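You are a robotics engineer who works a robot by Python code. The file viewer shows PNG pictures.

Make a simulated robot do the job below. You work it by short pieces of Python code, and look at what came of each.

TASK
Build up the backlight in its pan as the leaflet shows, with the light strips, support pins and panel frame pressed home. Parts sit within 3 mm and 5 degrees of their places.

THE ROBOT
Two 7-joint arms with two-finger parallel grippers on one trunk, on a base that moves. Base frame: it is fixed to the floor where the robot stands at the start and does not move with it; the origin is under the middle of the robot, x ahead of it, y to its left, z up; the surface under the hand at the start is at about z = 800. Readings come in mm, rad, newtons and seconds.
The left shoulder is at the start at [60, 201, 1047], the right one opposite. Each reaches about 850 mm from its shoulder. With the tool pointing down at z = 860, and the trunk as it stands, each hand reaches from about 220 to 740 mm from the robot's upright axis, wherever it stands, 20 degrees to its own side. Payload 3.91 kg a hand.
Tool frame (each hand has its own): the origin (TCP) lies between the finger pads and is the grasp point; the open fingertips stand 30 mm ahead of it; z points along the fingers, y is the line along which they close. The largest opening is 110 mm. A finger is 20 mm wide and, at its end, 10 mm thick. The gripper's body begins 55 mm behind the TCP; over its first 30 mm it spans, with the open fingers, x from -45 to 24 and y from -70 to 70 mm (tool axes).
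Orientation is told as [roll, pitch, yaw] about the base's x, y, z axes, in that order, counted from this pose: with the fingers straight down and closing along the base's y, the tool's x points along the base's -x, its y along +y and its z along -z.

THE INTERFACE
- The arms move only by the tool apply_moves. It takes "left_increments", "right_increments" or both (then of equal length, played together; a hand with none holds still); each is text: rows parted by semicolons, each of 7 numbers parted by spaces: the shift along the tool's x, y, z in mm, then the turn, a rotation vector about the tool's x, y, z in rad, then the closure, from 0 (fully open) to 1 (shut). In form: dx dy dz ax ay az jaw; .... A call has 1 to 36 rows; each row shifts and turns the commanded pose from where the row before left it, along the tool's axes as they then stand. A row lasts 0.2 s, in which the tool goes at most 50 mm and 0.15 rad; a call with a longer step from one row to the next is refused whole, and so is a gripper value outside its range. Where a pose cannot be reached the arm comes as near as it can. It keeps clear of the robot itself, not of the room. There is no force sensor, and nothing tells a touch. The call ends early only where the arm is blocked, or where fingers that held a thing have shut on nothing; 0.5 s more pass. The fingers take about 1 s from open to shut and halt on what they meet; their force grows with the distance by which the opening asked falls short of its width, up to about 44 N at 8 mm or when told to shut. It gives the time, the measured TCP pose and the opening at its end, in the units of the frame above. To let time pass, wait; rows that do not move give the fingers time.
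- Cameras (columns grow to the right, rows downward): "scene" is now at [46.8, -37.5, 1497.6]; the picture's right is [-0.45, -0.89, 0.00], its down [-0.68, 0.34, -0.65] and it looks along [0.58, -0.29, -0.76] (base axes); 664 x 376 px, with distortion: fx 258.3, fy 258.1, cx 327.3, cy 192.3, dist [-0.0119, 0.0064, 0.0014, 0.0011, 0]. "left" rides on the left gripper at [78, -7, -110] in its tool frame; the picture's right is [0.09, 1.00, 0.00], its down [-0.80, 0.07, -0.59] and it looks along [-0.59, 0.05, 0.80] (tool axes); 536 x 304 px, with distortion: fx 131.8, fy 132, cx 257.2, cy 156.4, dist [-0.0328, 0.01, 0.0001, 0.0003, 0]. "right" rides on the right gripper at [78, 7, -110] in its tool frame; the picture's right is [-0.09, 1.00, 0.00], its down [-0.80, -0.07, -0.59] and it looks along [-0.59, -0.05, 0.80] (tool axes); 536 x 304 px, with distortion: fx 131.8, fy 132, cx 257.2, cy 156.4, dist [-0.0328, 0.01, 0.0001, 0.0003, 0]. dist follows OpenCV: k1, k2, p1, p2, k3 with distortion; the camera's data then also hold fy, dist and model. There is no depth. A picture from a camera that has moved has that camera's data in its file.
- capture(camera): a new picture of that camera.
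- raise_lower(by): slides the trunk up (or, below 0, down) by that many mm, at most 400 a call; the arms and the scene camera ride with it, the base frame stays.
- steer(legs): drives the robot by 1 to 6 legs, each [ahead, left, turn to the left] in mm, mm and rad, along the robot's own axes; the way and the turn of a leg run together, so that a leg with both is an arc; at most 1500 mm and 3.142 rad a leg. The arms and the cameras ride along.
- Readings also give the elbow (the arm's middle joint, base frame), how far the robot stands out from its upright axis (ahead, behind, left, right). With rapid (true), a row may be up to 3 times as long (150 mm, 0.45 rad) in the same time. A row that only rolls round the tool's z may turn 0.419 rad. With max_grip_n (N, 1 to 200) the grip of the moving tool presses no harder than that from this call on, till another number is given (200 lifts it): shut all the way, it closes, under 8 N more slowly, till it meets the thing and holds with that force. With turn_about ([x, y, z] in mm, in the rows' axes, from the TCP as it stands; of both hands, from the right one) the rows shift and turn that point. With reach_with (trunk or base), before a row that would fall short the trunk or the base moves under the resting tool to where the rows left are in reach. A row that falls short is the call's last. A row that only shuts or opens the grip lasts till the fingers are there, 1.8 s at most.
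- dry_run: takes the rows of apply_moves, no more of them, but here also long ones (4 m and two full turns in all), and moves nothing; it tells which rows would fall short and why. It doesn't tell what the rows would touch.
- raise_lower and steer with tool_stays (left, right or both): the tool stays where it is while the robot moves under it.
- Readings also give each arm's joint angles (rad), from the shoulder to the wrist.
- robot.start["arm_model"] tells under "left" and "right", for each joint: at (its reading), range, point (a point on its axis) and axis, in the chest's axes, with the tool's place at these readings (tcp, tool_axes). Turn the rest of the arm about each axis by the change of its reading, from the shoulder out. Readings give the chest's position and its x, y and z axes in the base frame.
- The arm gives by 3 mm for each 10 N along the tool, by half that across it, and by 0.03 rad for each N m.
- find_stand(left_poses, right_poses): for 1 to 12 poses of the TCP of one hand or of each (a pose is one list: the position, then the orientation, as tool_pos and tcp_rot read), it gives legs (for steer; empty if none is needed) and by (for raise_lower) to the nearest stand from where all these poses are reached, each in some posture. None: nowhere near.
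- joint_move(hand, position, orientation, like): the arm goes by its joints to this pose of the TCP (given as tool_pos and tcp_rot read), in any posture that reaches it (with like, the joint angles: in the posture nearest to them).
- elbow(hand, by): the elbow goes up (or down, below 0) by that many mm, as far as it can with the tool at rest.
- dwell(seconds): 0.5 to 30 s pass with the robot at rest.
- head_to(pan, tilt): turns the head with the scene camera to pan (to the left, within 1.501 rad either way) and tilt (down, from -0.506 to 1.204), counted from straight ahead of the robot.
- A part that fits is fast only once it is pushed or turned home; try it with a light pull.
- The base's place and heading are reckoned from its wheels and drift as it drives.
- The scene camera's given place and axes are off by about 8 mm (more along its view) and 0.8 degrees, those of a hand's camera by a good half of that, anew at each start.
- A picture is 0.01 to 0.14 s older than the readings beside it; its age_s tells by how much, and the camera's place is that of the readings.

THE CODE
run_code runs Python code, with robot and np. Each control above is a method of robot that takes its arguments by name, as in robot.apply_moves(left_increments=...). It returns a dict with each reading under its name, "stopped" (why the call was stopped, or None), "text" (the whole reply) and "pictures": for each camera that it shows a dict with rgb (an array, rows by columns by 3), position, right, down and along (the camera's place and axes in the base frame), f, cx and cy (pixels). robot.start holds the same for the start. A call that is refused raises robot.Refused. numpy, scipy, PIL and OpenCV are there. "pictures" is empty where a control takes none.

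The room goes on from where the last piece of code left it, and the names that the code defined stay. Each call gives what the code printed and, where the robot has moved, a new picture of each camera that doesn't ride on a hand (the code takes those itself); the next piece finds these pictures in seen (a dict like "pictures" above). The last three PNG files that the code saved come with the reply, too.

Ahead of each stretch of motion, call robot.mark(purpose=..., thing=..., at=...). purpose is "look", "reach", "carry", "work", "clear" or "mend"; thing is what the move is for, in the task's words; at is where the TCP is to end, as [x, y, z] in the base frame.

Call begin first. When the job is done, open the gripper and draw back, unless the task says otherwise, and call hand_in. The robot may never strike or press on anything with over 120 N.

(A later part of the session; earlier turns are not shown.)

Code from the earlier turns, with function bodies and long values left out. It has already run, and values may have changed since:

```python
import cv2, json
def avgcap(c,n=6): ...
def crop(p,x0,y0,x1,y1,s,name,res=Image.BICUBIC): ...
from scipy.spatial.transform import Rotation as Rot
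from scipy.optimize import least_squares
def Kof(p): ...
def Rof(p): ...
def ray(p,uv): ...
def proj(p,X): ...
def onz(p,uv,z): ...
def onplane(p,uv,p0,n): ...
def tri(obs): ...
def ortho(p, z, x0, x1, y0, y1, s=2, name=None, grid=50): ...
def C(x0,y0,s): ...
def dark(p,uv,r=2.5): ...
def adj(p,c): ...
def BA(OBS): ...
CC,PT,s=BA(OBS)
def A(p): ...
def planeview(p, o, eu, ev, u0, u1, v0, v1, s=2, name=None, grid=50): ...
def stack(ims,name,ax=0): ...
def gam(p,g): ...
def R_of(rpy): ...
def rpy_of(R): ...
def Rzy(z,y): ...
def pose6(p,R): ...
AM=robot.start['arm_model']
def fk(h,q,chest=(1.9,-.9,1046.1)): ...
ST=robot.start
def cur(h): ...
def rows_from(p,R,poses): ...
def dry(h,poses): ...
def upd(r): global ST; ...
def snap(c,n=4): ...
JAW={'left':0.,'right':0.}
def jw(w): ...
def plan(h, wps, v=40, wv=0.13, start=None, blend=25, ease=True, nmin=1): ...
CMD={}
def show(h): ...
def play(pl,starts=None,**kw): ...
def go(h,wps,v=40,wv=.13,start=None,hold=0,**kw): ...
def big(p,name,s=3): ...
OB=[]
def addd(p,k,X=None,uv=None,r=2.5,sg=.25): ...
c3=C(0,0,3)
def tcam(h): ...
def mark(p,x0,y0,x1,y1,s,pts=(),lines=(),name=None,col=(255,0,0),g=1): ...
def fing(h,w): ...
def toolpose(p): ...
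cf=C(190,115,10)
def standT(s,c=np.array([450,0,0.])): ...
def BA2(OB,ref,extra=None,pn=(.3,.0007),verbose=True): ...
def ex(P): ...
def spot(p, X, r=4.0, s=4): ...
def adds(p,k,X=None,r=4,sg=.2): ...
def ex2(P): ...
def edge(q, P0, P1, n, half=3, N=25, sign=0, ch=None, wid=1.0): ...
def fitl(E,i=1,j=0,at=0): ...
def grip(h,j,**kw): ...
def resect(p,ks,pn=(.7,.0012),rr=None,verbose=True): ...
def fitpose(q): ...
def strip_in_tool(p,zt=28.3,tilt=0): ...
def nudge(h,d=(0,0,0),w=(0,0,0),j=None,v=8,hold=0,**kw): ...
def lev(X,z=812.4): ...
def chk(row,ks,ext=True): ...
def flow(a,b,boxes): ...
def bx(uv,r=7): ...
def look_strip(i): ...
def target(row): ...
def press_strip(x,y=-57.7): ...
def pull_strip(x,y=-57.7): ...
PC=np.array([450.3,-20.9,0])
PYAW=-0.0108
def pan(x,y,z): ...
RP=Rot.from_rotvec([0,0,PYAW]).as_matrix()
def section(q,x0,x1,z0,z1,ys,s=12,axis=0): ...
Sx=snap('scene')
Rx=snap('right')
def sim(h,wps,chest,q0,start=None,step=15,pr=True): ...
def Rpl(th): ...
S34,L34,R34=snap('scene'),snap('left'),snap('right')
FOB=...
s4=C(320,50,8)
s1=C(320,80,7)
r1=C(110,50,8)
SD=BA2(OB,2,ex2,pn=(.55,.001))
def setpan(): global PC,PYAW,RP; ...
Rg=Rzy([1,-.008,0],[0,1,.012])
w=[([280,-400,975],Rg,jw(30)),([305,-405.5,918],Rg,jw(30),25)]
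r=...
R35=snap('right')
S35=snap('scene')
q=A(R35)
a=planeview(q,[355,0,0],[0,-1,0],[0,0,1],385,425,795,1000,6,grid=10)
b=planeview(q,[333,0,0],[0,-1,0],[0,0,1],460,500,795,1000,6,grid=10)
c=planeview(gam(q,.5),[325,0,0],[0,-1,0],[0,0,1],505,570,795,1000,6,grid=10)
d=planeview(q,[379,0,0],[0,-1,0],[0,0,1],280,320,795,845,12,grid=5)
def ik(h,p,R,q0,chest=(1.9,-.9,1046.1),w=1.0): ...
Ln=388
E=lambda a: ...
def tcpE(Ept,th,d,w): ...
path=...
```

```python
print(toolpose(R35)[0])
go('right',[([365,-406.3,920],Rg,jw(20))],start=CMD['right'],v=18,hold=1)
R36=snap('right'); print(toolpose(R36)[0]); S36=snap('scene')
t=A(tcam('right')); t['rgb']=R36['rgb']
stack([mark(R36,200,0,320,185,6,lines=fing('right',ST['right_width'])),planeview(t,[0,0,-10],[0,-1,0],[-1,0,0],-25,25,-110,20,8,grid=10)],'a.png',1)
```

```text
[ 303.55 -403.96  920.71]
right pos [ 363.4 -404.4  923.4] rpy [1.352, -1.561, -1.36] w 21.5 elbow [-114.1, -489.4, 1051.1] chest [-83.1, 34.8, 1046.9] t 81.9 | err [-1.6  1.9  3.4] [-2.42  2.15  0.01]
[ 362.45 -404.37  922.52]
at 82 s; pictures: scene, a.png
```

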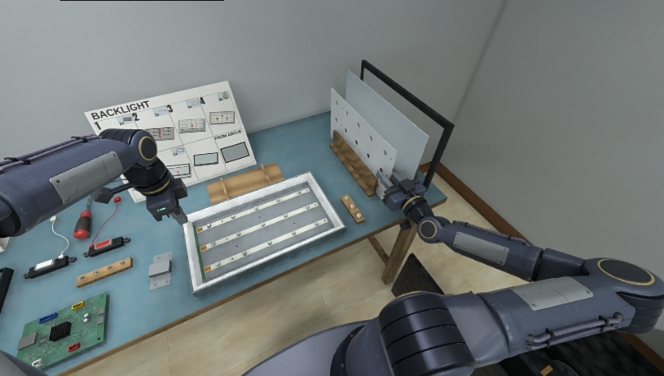

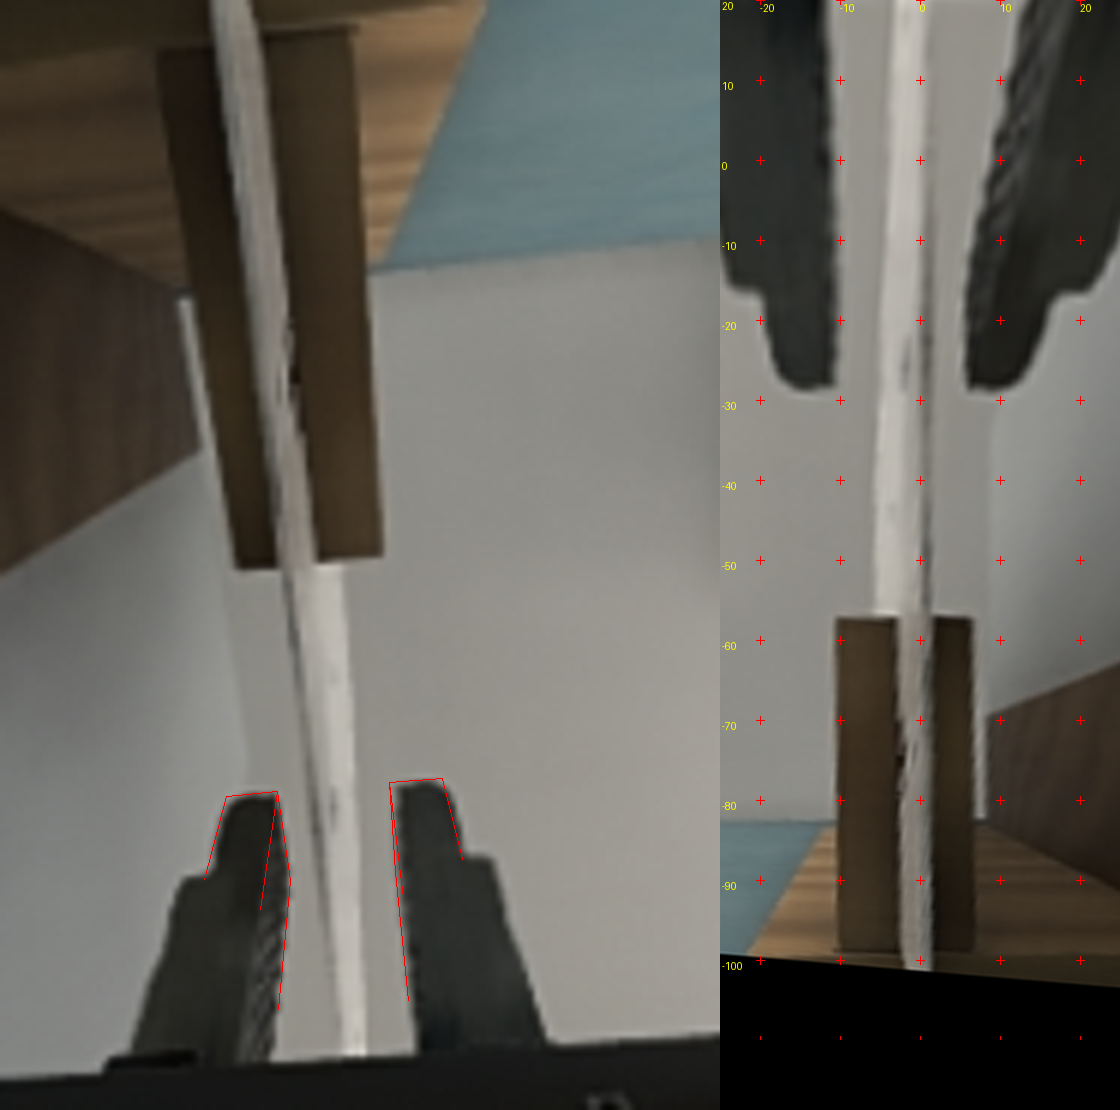

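```python
grip('right',1,max_grip_n=200)
S37=snap('scene'); R37=snap('right')
robot.mark(purpose='carry',thing='reflector sheet',at=[447,-185,933])
nudge('right',[0,0,20],v=8,hold=1)
S38=snap('scene'); R38=snap('right')
stack([planeview(A(p),[355,-405,0],[-1,.008,0],[0,-.012,1],-410,30,800,1070,2.2,grid=20) for p in (S37,S38)],'a.png',1)
print(toolpose(R37)[0],toolpose(R38)[0])
```

```text
right pos [ 363.3 -404.9  922.5] rpy [2.258, -1.561, -2.266] w 0.8 elbow [-114.0, -489.5, 1045.7] chest [-83.1, 34.7, 1046.9] t 82.6 | err [-1.7  1.4  2.5] [-4.48 -6.18 -0.04]
right pos [ 364.9 -405.4  943. ] rpy [1.384, -1.558, -1.391] w 0.7 elbow [-113.3, -488.1, 1069.8] chest [-83.1, 34.5, 1046.9] t 84.0 | err [-0.1  0.9  3. ] [0.59 2.37 1.01]
[ 362.55 -405.23  922.19] [ 363.99 -406.27  943.06]
at 84 s; pictures: scene, a.png
```

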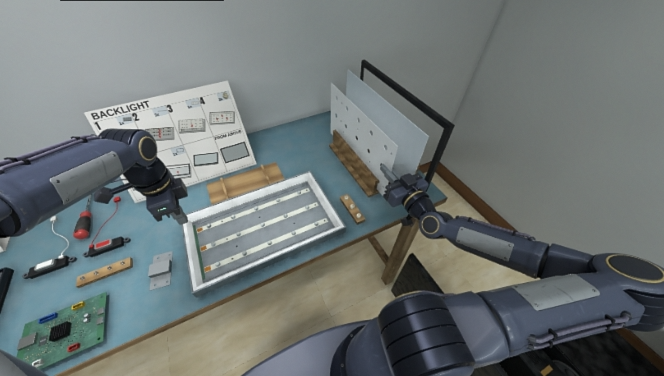

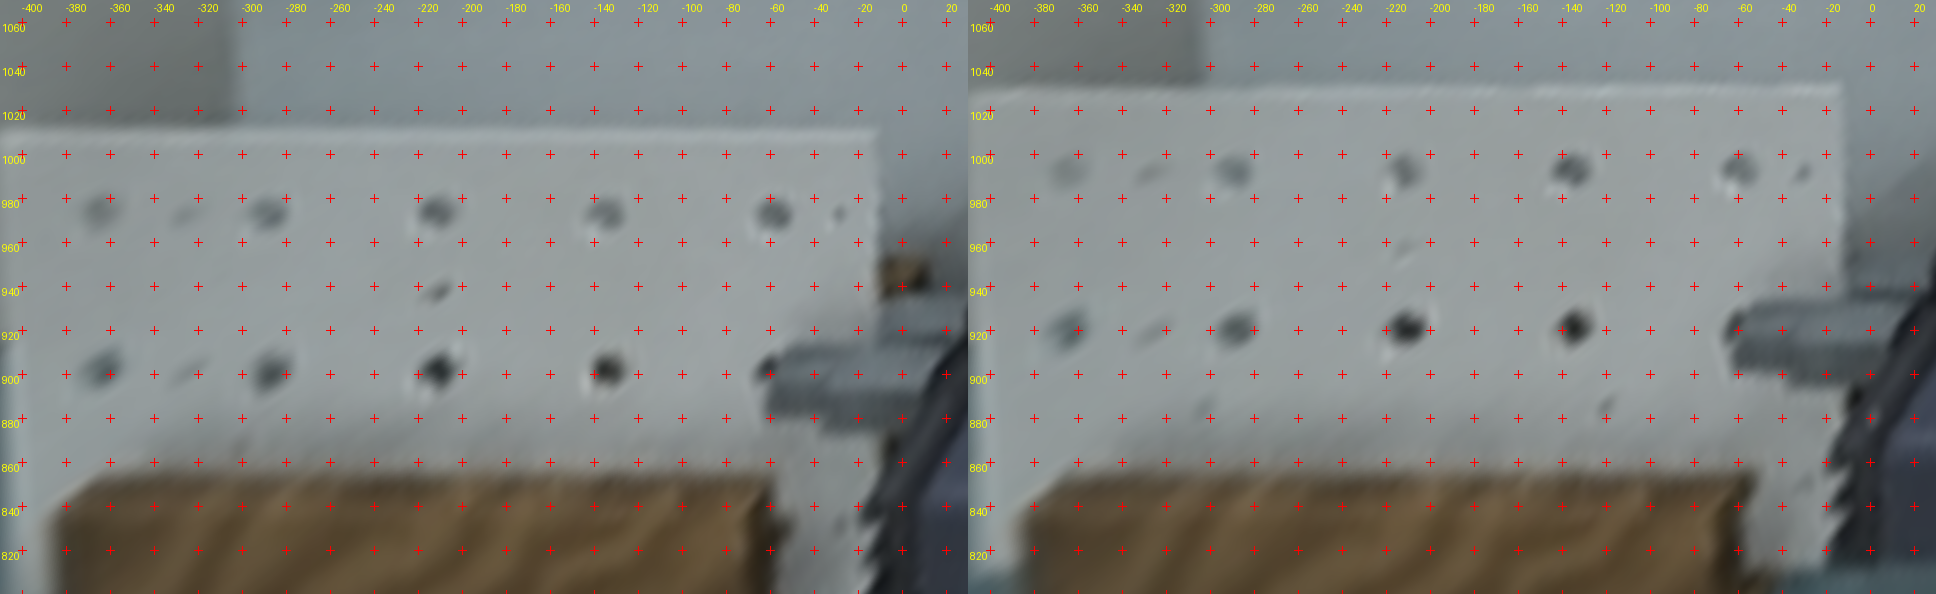

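```python
def sweep(pl,z0,z1,hw):
    g=np.array([[x,0,z] for x in np.linspace(-hw,hw,15) for z in np.linspace(z0,z1,25)]); out={}
    pl_,Rl=cur('left')
    def boxd(X,lo,hi): return np.linalg.norm(np.maximum(np.maximum(np.array(lo)-X,X-np.array(hi)),0),axis=1).min()
    for p,R,j in pl:
        X=p+g@R.T; Xl=(X-pl_)@Rl
        m=X[:,1]>-100
        d=dict(rack=boxd(X,[398,-415,800],[702,-392,878]),dif=boxd(X,[325,-560,800],[775,-478,1085]),table=X[:,2].min()-832,
               leaf=((731+(X[m,2]-802)*.6-X[m,0])*.857).min() if m.any() else 999,
               left=min(boxd(Xl,[-12,-17,-55],[12,17,30]),boxd(Xl,[-50,-55,-260],[105,55,-55])))
        for k in d: out[k]=round(min(out.get(k,1e9),d[k]))
    return out
p0,R0_=CMD['right']
lift=[(np.r_[p0[:2],1008],Rg,1,25)]
carry=[([378,-375,1022],Rg,1,30),(tcpE(E(.33),.33,38,0)+[0,-12,50],Rpl(.33),1)]
print(sweep(plan('right',carry,v=10,wv=.03,start=lift[0][:2]),-8,380,108))
print([np.round(p+R@[0,0,380]) for p,R,j in plan('right',carry,v=80,wv=.3,start=lift[0][:2])])
dry('right',[x[:3] for x in lift+carry])
```

```text
{'rack': 28, 'dif': 81, 'table': -81, 'leaf': 38, 'left': 78}
[array([ 750., -397., 1013.]), array([ 760., -361., 1005.]), array([ 754., -273.,  931.]), array([ 727., -181.,  871.]), array([682., -89., 830.]), array([622.,  -2., 811.]), array([554.,  74., 815.]), array([484., 136., 841.]), array([450., 160., 861.])]
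every row is in reach
at 84 s; pictures: scene
```

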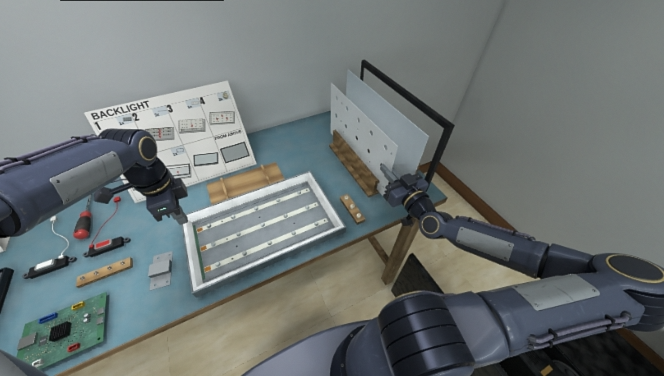

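```python
def Rypr(yaw,pit,roll): return Rot.from_euler('ZYX',[yaw,pit,roll]).as_matrix()@Rzy([1,0,0],[0,1,0])
def carrypath(pa,pb,th,n=8):
    out=[]
    for u in np.linspace(0,1,n+1)[1:]:
        p=np.array(pa)+(np.array(pb)-pa)*np.array([u,1-(1-u)**1.5,u**3])
        out.append((p,Rypr(-.008+u*(np.pi/2+PYAW+.008),th*u**2,.012+(np.pi/2-.012)*min(1,u*1.25)),1))
    return out
pa=np.array([376,-378,1022.]); pb=tcpE(E(.33),.33,38,0)+[0,-12,45]
carry=[(pa,Rg,1,30)]+carrypath(pa,pb,.33)
print(np.abs(carry[-1][1]-Rpl(.33)).max())
print(sweep(plan('right',carry,v=10,wv=.03,start=lift[0][:2]),-8,380,108))
sim('right',[x[:3] for x in lift+carry],np.array(ST['chest position']),ST['right_joint angles'])
r=dry('right',[x[:3] for x in lift+carry])
print([np.round(x[0]+x[1]@[0,0,-205]) for x in carry])
```

```text
2.220446049250313e-16
{'rack': 28, 'dif': 80, 'table': 24, 'leaf': 77, 'left': 23}
[ 365. -406. 1008.] [-1.24 -0.99 -1.78  2.17 -0.91 -0.49 -0.56] err 0.0 dq 0.04 margin 0.34 elbow [-116. -481. 1131.]
[ 376. -378. 1022.] [-1.32 -0.88 -1.81  2.23 -0.75 -0.59 -0.63] err 0.0 dq 0.06 margin 0.42 elbow [ -89. -479. 1161.]
[ 385. -346. 1022.] [-1.32 -1.09 -1.67  2.18 -0.87 -0.28 -0.42] err 0.0 dq 0.06 margin 0.37 elbow [-100. -493. 1093.]
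[ 394. -315. 1021.] [-1.37 -1.31 -1.53  2.11 -0.84  0.05 -0.31] err 0.0 dq 0.06 margin 0.16 elbow [ -90. -497. 1020.]
[ 403. -288. 1020.] [-1.46 -1.39 -1.47  2.02 -0.71  0.31 -0.24] err 0.0 dq 0.05 margin 0.07 elbow [ -62. -498.  991.]
[ 411. -262. 1017.] [-1.56 -1.39 -1.48  1.91 -0.57  0.52 -0.14] err 0.0 dq 0.04 margin 0.07 elbow [ -28. -500.  990.]
[ 420. -240. 1012.] [-1.67 -1.36 -1.52  1.78 -0.45  0.71 -0.01] err 0.0 dq 0.04 margin 0.08 elbow [  10. -500. 1003.]
[ 429. -222. 1004.] [-1.81 -1.31 -1.59  1.64 -0.36  0.91  0.13] err 0.0 dq 0.04 margin 0.12 elbow [  52. -495. 1022.]
[ 438. -207.  993.] [-1.95 -1.29 -1.66  1.47 -0.35  1.13  0.17] err 0.0 dq 0.05 margin 0.17 elbow [  96. -482. 1033.]
[ 447. -199.  979.] [-2.1  -1.3  -1.71  1.28 -0.38  1.36  0.1 ] err 0.0 dq 0.06 margin 0.15 elbow [ 141. -462. 1037.]
every row is in reach
[array([ 171., -376., 1022.]), array([ 183., -384., 1023.]), array([ 204., -392., 1026.]), array([ 231., -400., 1029.]), array([ 266., -406., 1034.]), array([ 306., -408., 1038.]), array([ 350., -407., 1042.]), array([ 397., -401., 1045.]), array([ 445., -393., 1046.])]
at 84 s; pictures: scene
```

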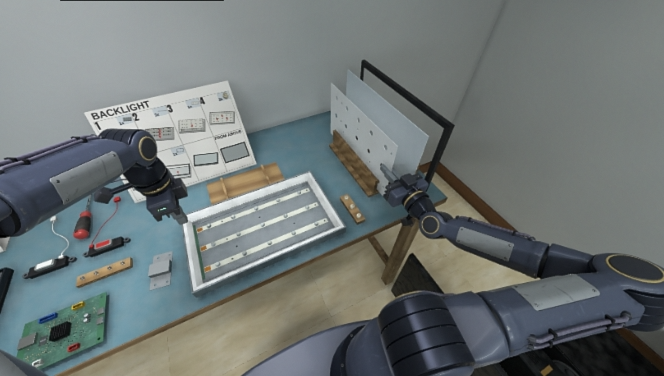

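```python
def carrypath(pa,pb,th,n=8):
    out=[]
    for u in np.linspace(0,1,n+1)[1:]:
        p=np.array(pa)+(np.array(pb)-pa)*np.array([u,1-(1-u)**1.7,u**2.5])
        out.append((p,Rypr(-.008+u*(np.pi/2+PYAW+.008),th*u**1.7,.012+(np.pi/2-.012)*min(1,u*1.25)),1))
    return out
pb=tcpE(E(.33),.33,38,0)+[0,-6,45]
carry=[(pa,Rg,1,30)]+carrypath(pa,pb,.33)
sw=sweep(plan('right',carry,v=10,wv=.03,start=lift[0][:2]),-8,380,108); print(sw)
r=dry('right',[x[:3] for x in lift+carry])
if min(sw.values())>20 and 'every row' in r['text']:
    r=go('right',lift+carry[:6],start=CMD['right'],v=35,wv=.1); print(ST['right_joint angles'])
    sim('right',carry[6:],np.array(ST['chest position']),ST['right_joint angles'])
```

```text
{'rack': 28, 'dif': 81, 'table': 24, 'leaf': 72, 'left': 29}
every row is in reach
right pos [ 416.4 -226.2 1013.1] rpy [1.412, -0.339, -0.546] w 0.5 elbow [6.3, -503.3, 1028.8] chest [-81.9, 36.3, 1046.3] t 88.5 | err [-3.79  1.88  4.34] [-2.16 -0.93 -0.43]
[-1.679, -1.272, -1.574, 1.826, -0.353, 0.646, -0.066]
[ 429. -211. 1001.] [-1.82 -1.24 -1.66  1.66 -0.27  0.86  0.07] err 0.0 dq 0.04 margin 0.20 elbow [  54. -494. 1044.]
[ 438. -199.  991.] [-1.96 -1.23 -1.73  1.49 -0.27  1.09  0.11] err 0.0 dq 0.06 margin 0.23 elbow [  98. -481. 1052.]
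[ 447. -193.  979.] [-2.11 -1.25 -1.78  1.3  -0.31  1.33  0.06] err 0.0 dq 0.06 margin 0.14 elbow [ 142. -460. 1053.]
at 89 s; pictures: scene
```

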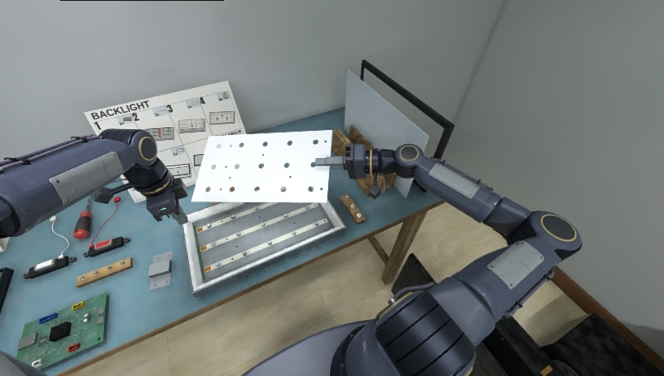

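```python
r=go('right',carry[6:],start=CMD['right'],v=35,wv=.09,hold=1); print(ST['right_joint angles'])
S39,L39,R39=snap('scene'),snap('left'),snap('right')
crop(L39,165,55,355,185,8,'a.png'); crop(S39,170,110,500,310,5,'b.png'); big(R39,'c.png')
```

```text
right pos [ 444.7 -190.5  981.1] rpy [1.239, -0.005, -0.011] w 0.5 elbow [138.4, -461.9, 1057.0] chest [-81.6, 36.4, 1046.3] t 90.7 | err [-2.01  2.71  1.96] [-1.85 -4.98 -0.72]
[-2.11, -1.236, -1.777, 1.318, -0.302, 1.314, 0.059]
at 91 s; pictures: scene, a.png, b.png, c.png
```

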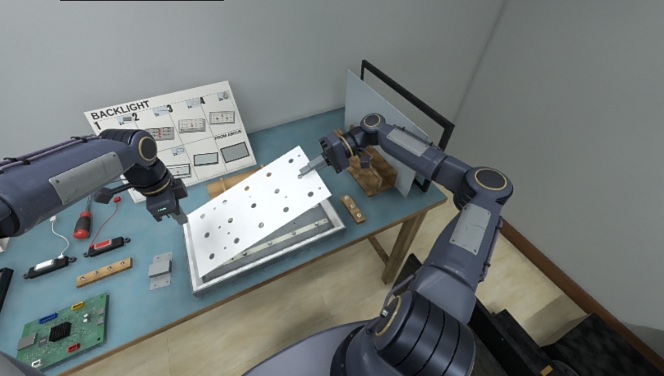

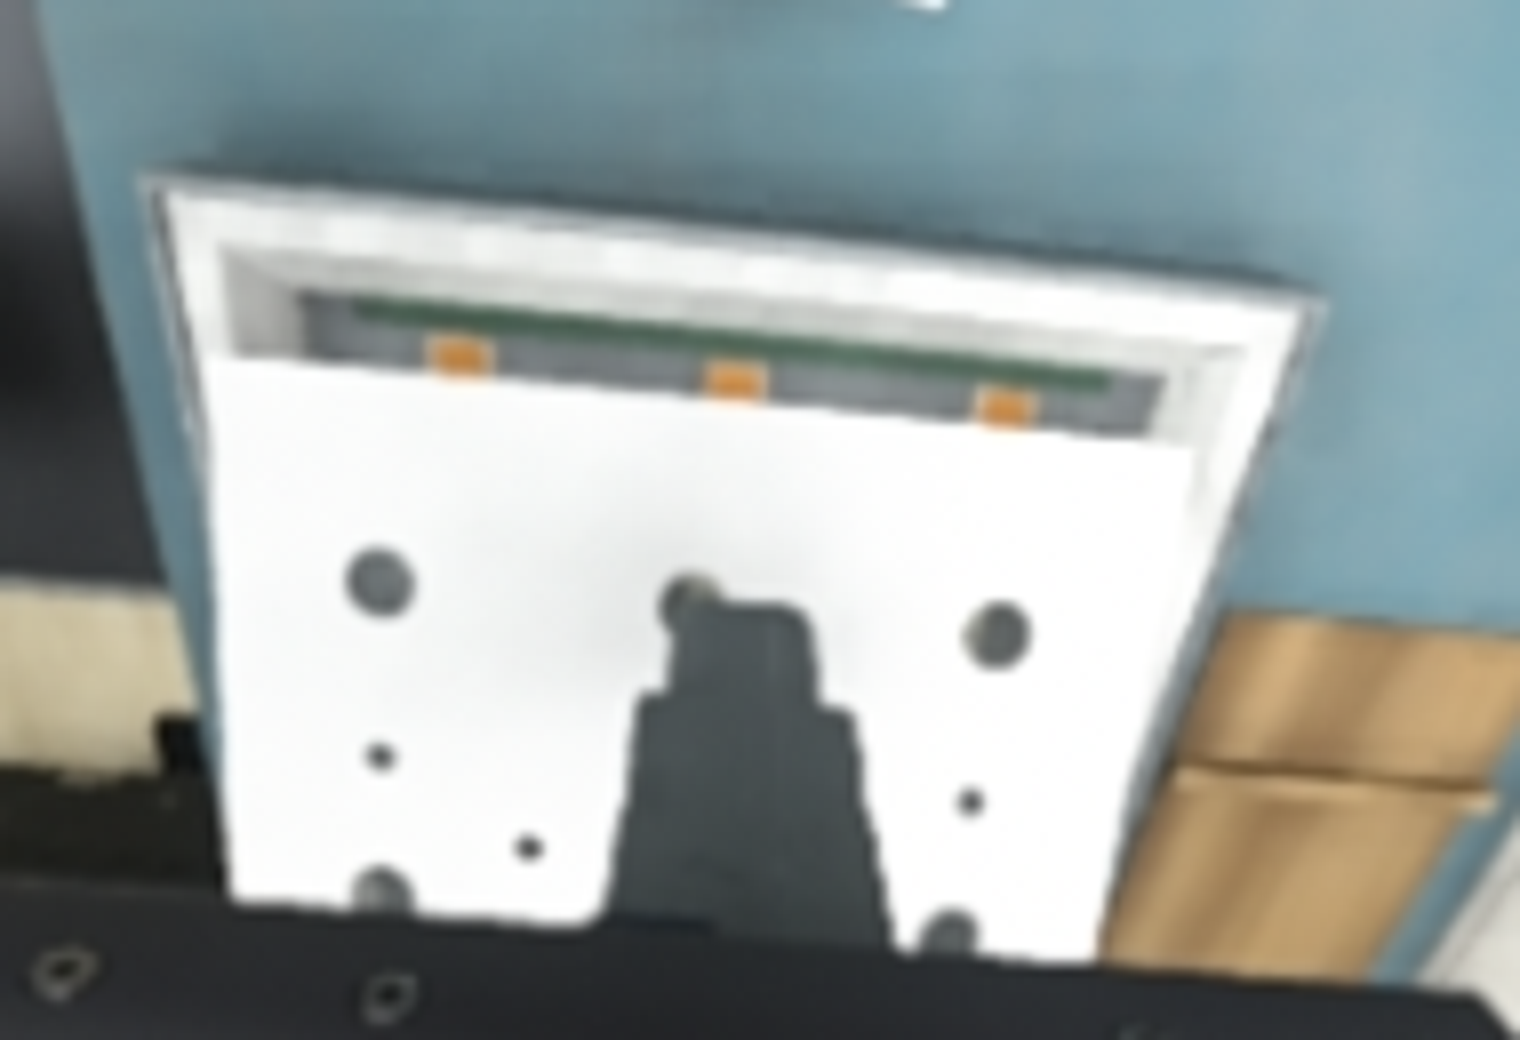

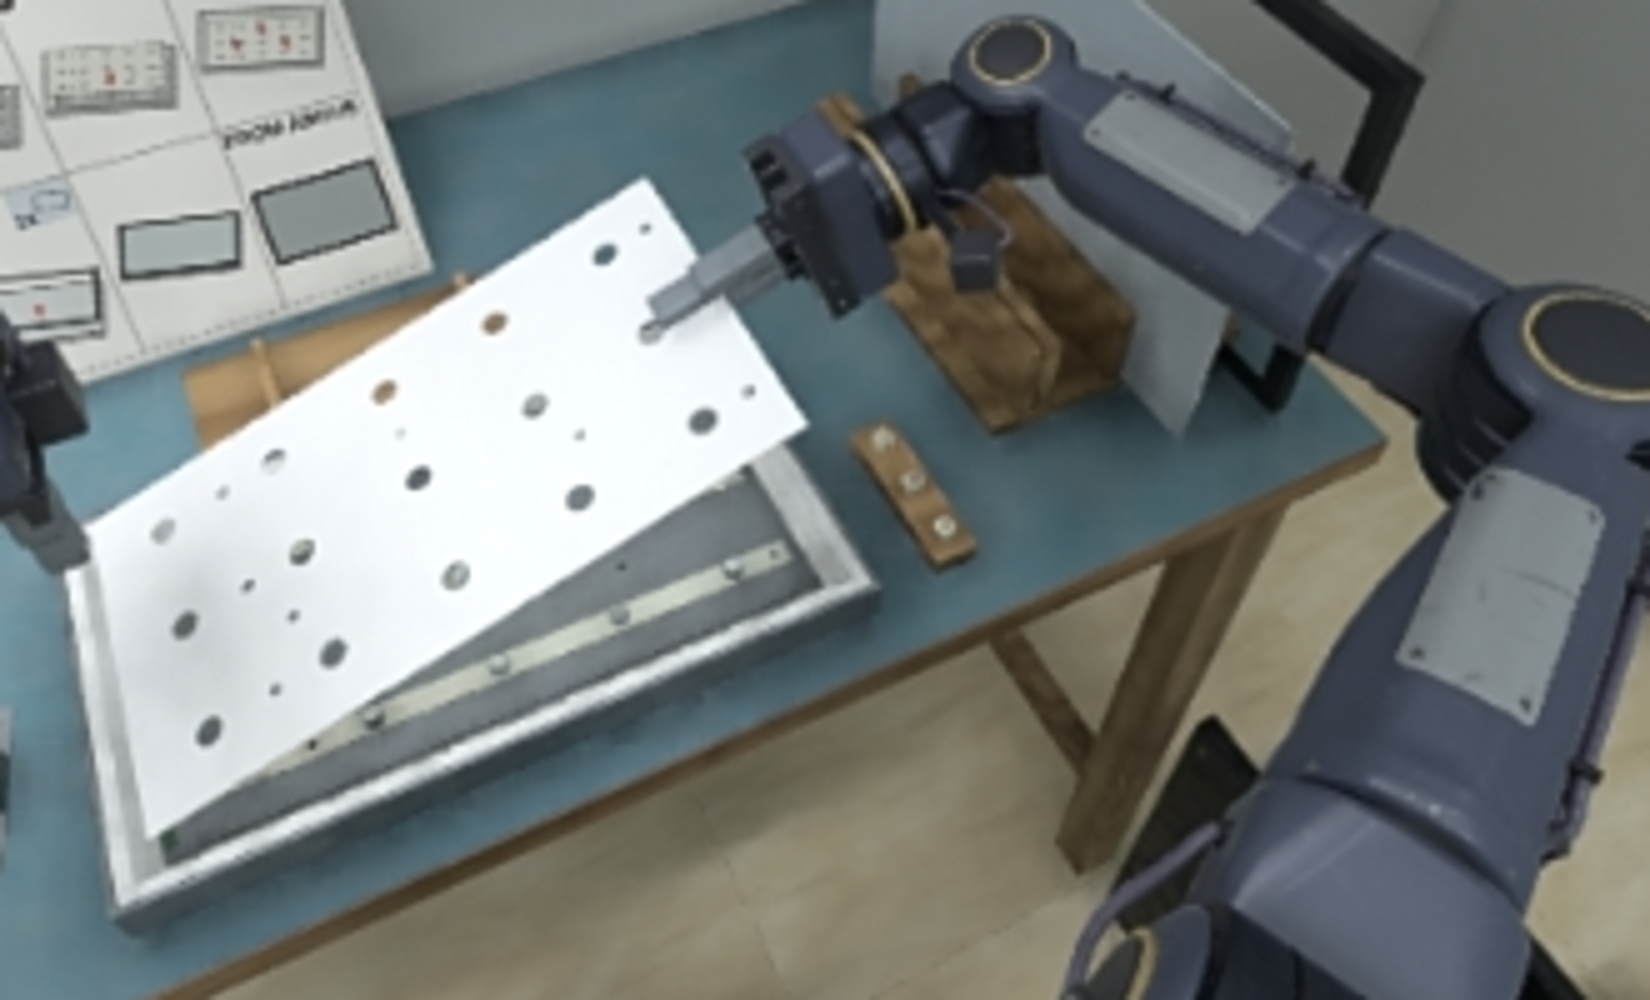

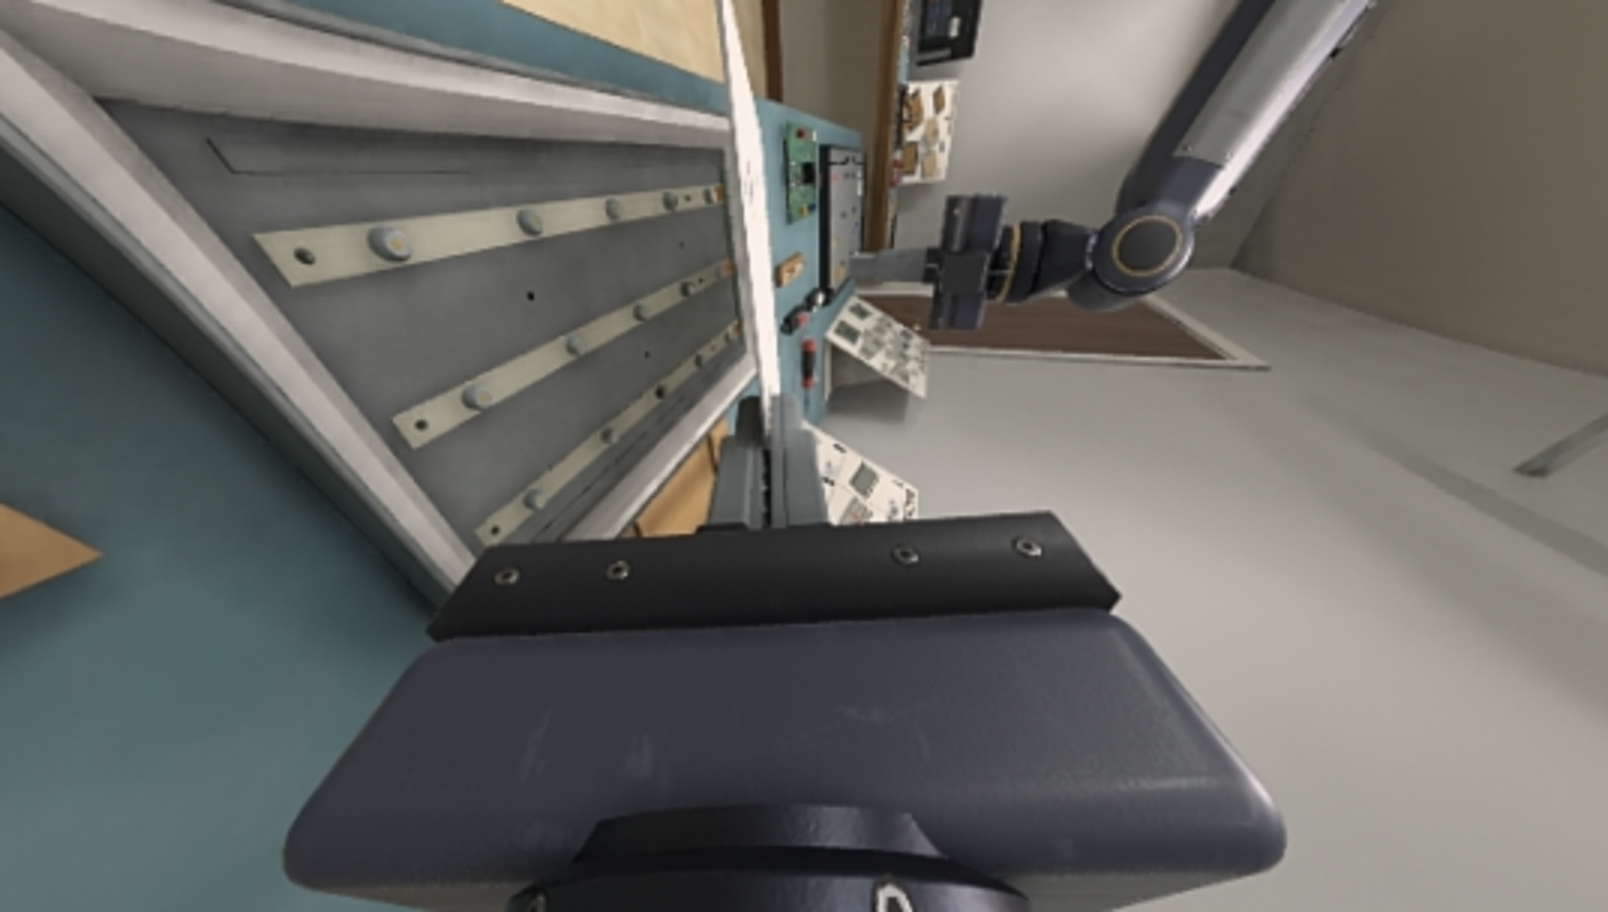

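```python
def retrack(ref,new,pts,r=7,pn=(.7,.0012)):
    X=np.array([onz(ref['fit'],uv,z) for uv,z in pts]); U=np.array([uv for uv,z in pts],float)+flow(ref,new,[bx(uv,r) for uv,z in pts])
    def f(x): return np.r_[((proj(adj(ref['fit'],x),X)-U)/.12).ravel(),x[:3]/1.2,x[3:]/.002]
    s=least_squares(f,np.zeros(6),x_scale=[1,1,1,.002,.002,.002],loss='cauchy',f_scale=2)
    q=adj(ref['fit'],s.x); q['rgb']=new['rgb']; new['fit']=q; print('retrack',s.x*[1,1,1,1e3,1e3,1e3],np.abs(s.fun[:-6]).max().round(1)); return q
LP=[(c3(697,24),802),(c3(690,102),802),(c3(852,76),802),(c3(833,147),802),(c3(548,230),831),(c3(991,278),831),(c3(1083,405),804),(c3(1052,463),810)]
SP=[(c3(*uv),z) for uv,z in (((1076,647),822),((1058,619),822),((585,880),828),((1036,683),830),((480,808),820),((368,790),815),((248,835),815),((1340,596),800),((245,700),815))]
RH=np.array([[x,y,0] for x in (-70,0,70) for y in (-150,-75,0,75,150)],float)
RHs=np.array([[-70,110,0],[0,110,0],[70,110,0],[-35,90,0],[-70,-178,0],[70,-178,0],[35,0,0],[-35,-90,0]],float)
def holec(q,c,Rs,r):
    g=q['rgb'].astype(np.float32).min(2); c=np.array(c,float)
    for it in range(4):
        a=np.arange(-(r+3)*2,(r+3)*2+1)/2; U,V=np.meshgrid(a,a)
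        uv=proj(q,c+np.c_[U.ravel(),V.ravel(),0*U.ravel()]@Rs.T).reshape(*U.shape,2).astype(np.float32)
        G=cv2.remap(g,uv[...,0],uv[...,1],cv2.INTER_CUBIC); d=np.hypot(U,V); bg=np.percentile(G[d>r],70)
        w=(bg-G)*(d<=r); w=np.clip(w-.15*w.max(),0,.3*w.max())
        c=c+Rs@[(w*U).sum()/w.sum(),(w*V).sum()/w.sum(),0]
    return proj(q,c)
def fitsheet(c0,Rs0,views,iters=2):
    for it in range(iters):
        obs=[(q,h,holec(q,c0+Rs0@h,Rs0,r+(3 if it==0 else 0))) for q,hl in views for h,r in hl]
        def f(x):
            Rs=Rot.from_rotvec(x[3:]).as_matrix()@Rs0
            return np.concatenate([(proj(q,c0+x[:3]+Rs@h)-uv)/.2 for q,h,uv in obs])
        s=least_squares(f,np.zeros(6),x_scale=[1,1,1,.005,.005,.005],loss='soft_l1')
        c0=c0+s.x[:3]; Rs0=Rot.from_rotvec(s.x[3:]).as_matrix()@Rs0
    print('sheet rms',(np.sqrt((s.fun**2).mean())*.2).round(2),'max',(np.abs(s.fun).max()*.2).round(2))
    return c0,Rs0
T2S=np.array([[-1,0,0],[0,0,1],[0,1,0.]])  # sheet axes in the tool frame (columns)
SH=[(h,10) for h in RH if not(h[0]==0 and h[1]==-150)]+[(h,6) for h in RHs]
LH=[(np.array(h,float),r) for h,r in (([-70,150,0],10),([70,150,0],10),([-70,110,0],6),([70,110,0],6),([-35,90,0],6))]
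def topan(X): return (np.array(X)-PC)@RP
def rep(c,Rs,hw=107,hl=194):
    for n,h in (('LN',[-hw,hl,0]),('LF',[hw,hl,0]),('RN',[-hw,-hl,0]),('RF',[hw,-hl,0])): print(n,topan(c+Rs@h),end=' ')
    print('zxy',Rot.from_matrix(RP.T@Rs).as_euler('ZXY')*1e3)
retrack(L34,L39,LP); retrack(S34,S39,SP)
p,R=cur('right'); c,Rs=fitsheet(p+R@[2,0,186],R@T2S,[(S39['fit'],SH),(L39['fit'],LH)],3); rep(c,Rs)
print('in tool',R.T@(c-p),Rot.from_matrix(R.T@Rs@T2S.T).as_rotvec()*1e3)
for q,a,b,n in ((L39['fit'],[-50,194,0],[-25,194,0],[0,1,0]),(S39['fit'],[-107,-100,0],[-107,80,0],[-1,0,0]),(S39['fit'],[107,-180,0],[107,80,0],[1,0,0]),(S39['fit'],[-100,-194,0],[-30,-194,0],[0,-1,0])):
    Eg=edge(q,c+Rs@a,c+Rs@b,Rs@n,half=6,sign=-1); print(np.median((Eg-c)@Rs@np.array(n)))
```

```text
retrack [-0.99  0.87 -0.61  0.63  0.61 -0.24] 1.4
retrack [-1.07  0.59 -0.31  1.3   1.55 -0.72] 5.1
sheet rms 0.14 max 0.67
LN [-112.92  188.63  855.66] LF [101.08 189.74 856.79] RN [-111.68 -178.27  981.87] RF [ 102.32 -177.16  982.99] zxy [   3.39 -331.3    -5.57]
in tool [  3.76  -1.53 185.14] [-0.52  5.5  -2.17]
195.308809341079
107.27185465811569
107.11271684795716
194.75580144661868
at 91 s; pictures: none, as the robot has not moved
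```

```python
def movesheet(c,Rs,hl,tgt,al,v=14,hold=1):
    Rt=RP@Rot.from_rotvec([-al,0,0]).as_matrix(); dR=Rt@Rs.T; e=c+Rs@[0,hl,0]
    p,R=CMD['right']; p2=pan(*tgt)+dR@(p-e); print('move',p2-p,Rot.from_matrix(dR).as_rotvec()*1e3)
    return go('right',[(p2,dR@R,None)],start=CMD['right'],v=v,hold=hold),pan(*tgt)-Rt@[0,hl,0],Rt
def seeref(c,Rs,sh=None):
    S,L=snap('scene'),snap('left'); retrack(L34,L,LP); retrack(S34,S,SP)
    c,Rs=fitsheet(c,Rs,[(S['fit'],sh or SH),(L['fit'],LH)],3); rep(c,Rs); return c,Rs,S,L
r,c,Rs=movesheet(c,Rs,194,[0,192.5,817],.33)
c,Rs,S40,L40=seeref(c,Rs); print(ST['right_joint angles']); crop(L40,165,55,355,185,8,'a.png')
```

```text
move [  4.73   3.08 -39.72] [ 1.35  5.25 -5.19]
right pos [ 449.  -187.5  943.1] rpy [1.241, 0.001, -0.015] w 0.5 elbow [144.3, -457.2, 1031.5] chest [-81.6, 36.4, 1046.3] t 92.0 | err [-2.44  2.63  3.68] [-1.14 -4.25  0.48]
retrack [-0.91  0.91 -0.72  0.38 -0.08 -0.33] 0.6
retrack [-0.27  0.31  0.23  0.56  0.65 -0.27] 180.9
sheet rms 0.08 max 0.26
LN [-108.84  192.46  816.69] LF [105.16 192.41 816.07] RN [-108.55 -174.33  943.22] RF [ 105.45 -174.38  942.6 ] zxy [   0.79 -332.18    3.08]
[-2.115, -1.306, -1.819, 1.297, -0.339, 1.297, 0.012]
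at 92 s; pictures: scene, a.png
```

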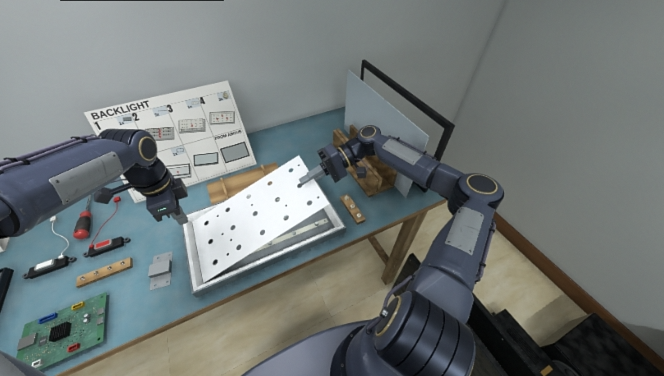

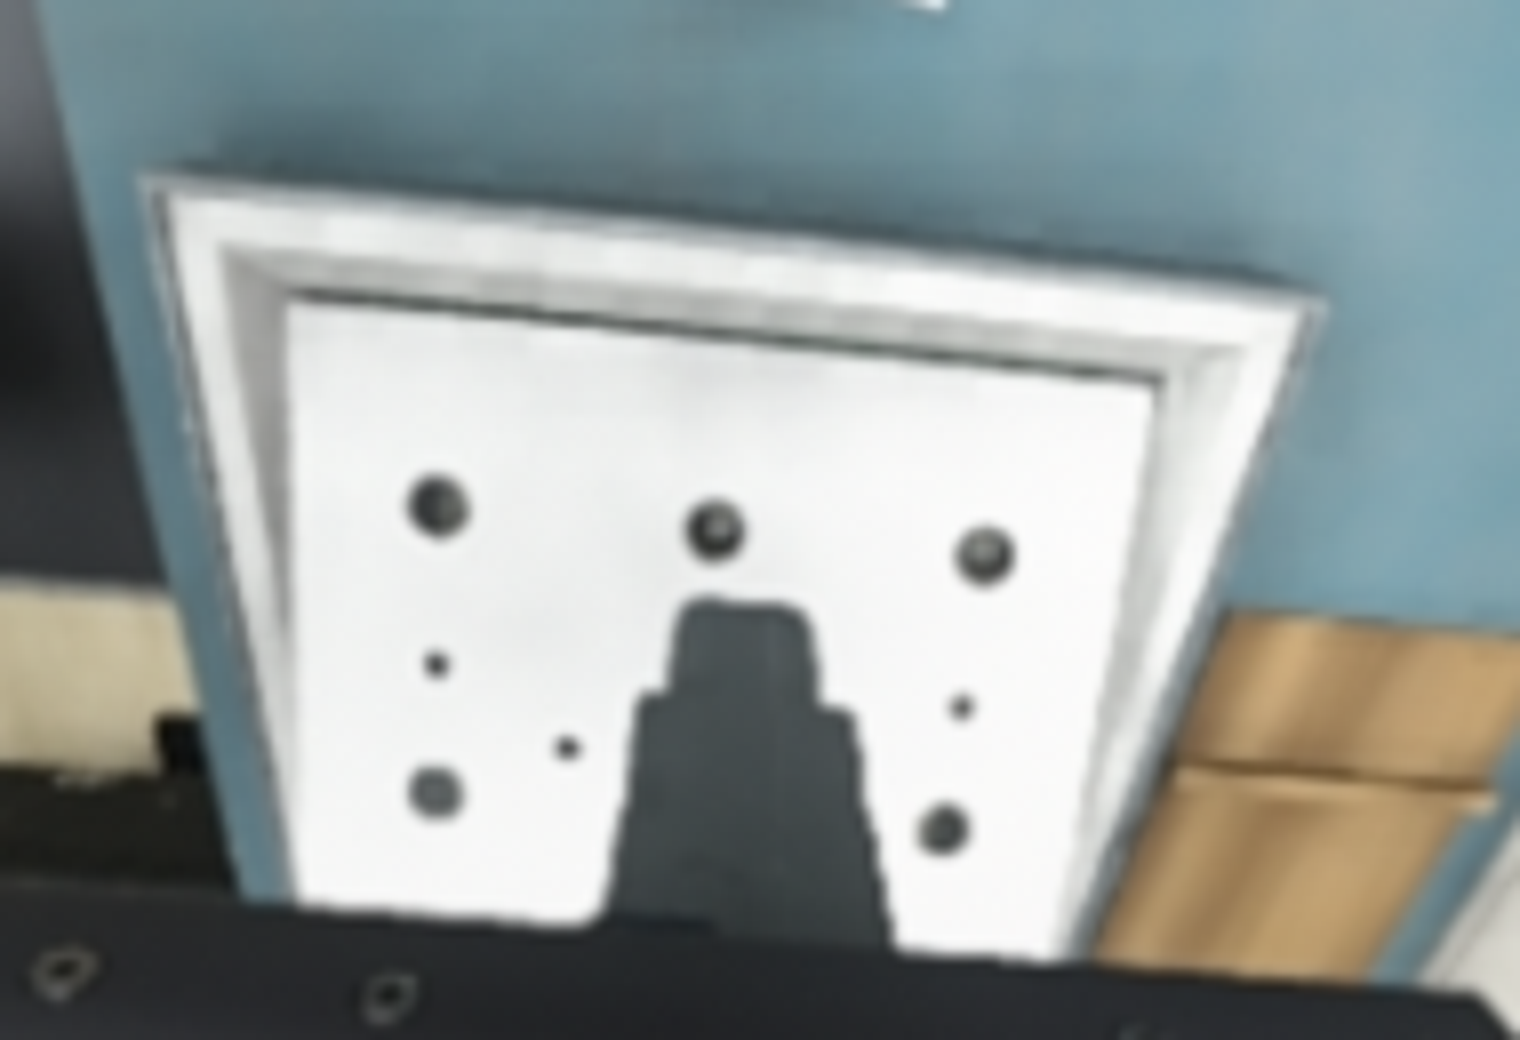

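```python
nudge('right',[1.9,1.3,-7.5],v=4,hold=1)
c,Rs,S41,L41=seeref(c+[1.9,1.3,-7],Rs); crop(L41,165,55,355,185,8,'a.png')
```

```text
right pos [ 451.2 -187.9  934.7] rpy [1.245, 0.001, -0.014] w 0.5 elbow [142.1, -457.3, 1028.4] chest [-81.6, 36.4, 1046.3] t 93.0 | err [-2.14  0.93  2.78] [ 2.86 -4.31  1.47]
retrack [-0.93  0.86 -0.72  0.31 -0.   -0.27] 0.5
retrack [-0.37  0.29  0.13  0.58  0.77 -0.23] 88.2
sheet rms 0.08 max 0.26
LN [-106.84  194.06  810.65] LF [107.16 194.13 810.21] RN [-106.47 -173.58  934.69] RF [ 107.53 -173.51  934.26] zxy [   1.01 -325.42    2.15]
at 93 s; pictures: scene, a.png
```

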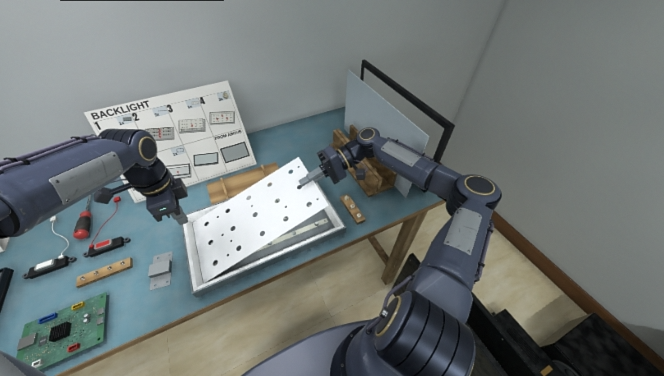

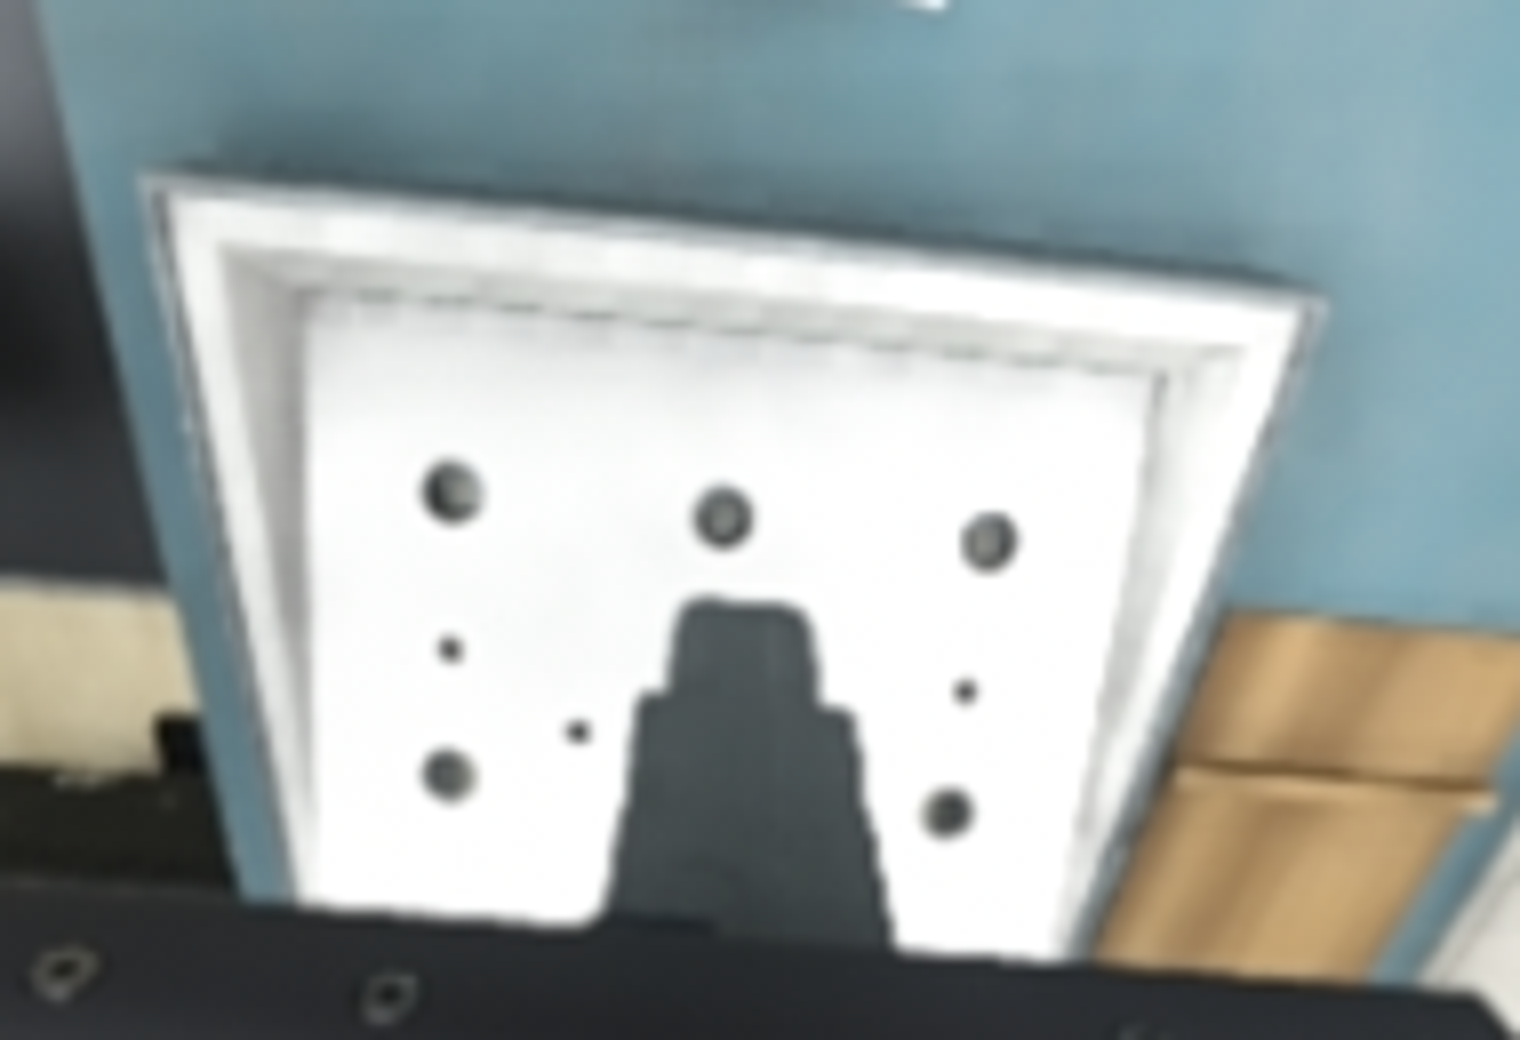

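```python
def opento(h,w,n=6):
    p,R=CMD[h]; js=np.linspace(JAW[h],jw(w),n+1)[1:]
    return play({h:[(p,R,float(j)) for j in js]},{h:CMD[h]})
opento('right',80,2)
SH2=[x for x in SH if not(x[0][0]==0 and x[0][1]<-60) and not (x[0][0]==70 and x[0][1]<-140)]
def hinge(al,yl=194,zl=810.4,hl=194):
    Rt=RP@Rot.from_rotvec([-al,0,0]).as_matrix(); return pan(0,yl,zl)-Rt@[0,hl,0],Rt
c,Rs,S42,L42=seeref(*hinge(.3254-.102),SH2); R42=snap('right'); big(R42,'a.png'); crop(S42,170,110,500,310,5,'b.png')
```

```text
right pos [ 451.4 -188.4  934.7] rpy [1.248, 0.003, -0.013] w 79.6 elbow [145.1, -455.9, 1029.3] chest [-81.6, 36.4, 1046.3] t 94.6 | err [-1.94  0.43  2.78] [ 5.89 -2.35  2.45]
retrack [-0.97  0.83 -0.69  0.28  0.1  -0.25] 0.5
retrack [-0.32  0.11  0.2   0.28  0.6  -0.26] 86.7
sheet rms 0.12 max 0.42
LN [-104.93  192.55  810.16] LF [109.06 191.67 810.16] RN [-106.5  -185.5   897.44] RF [ 107.5  -186.39  897.44] zxy [  -4.14 -226.88    0.01]
at 95 s; pictures: scene, a.png, b.png
```

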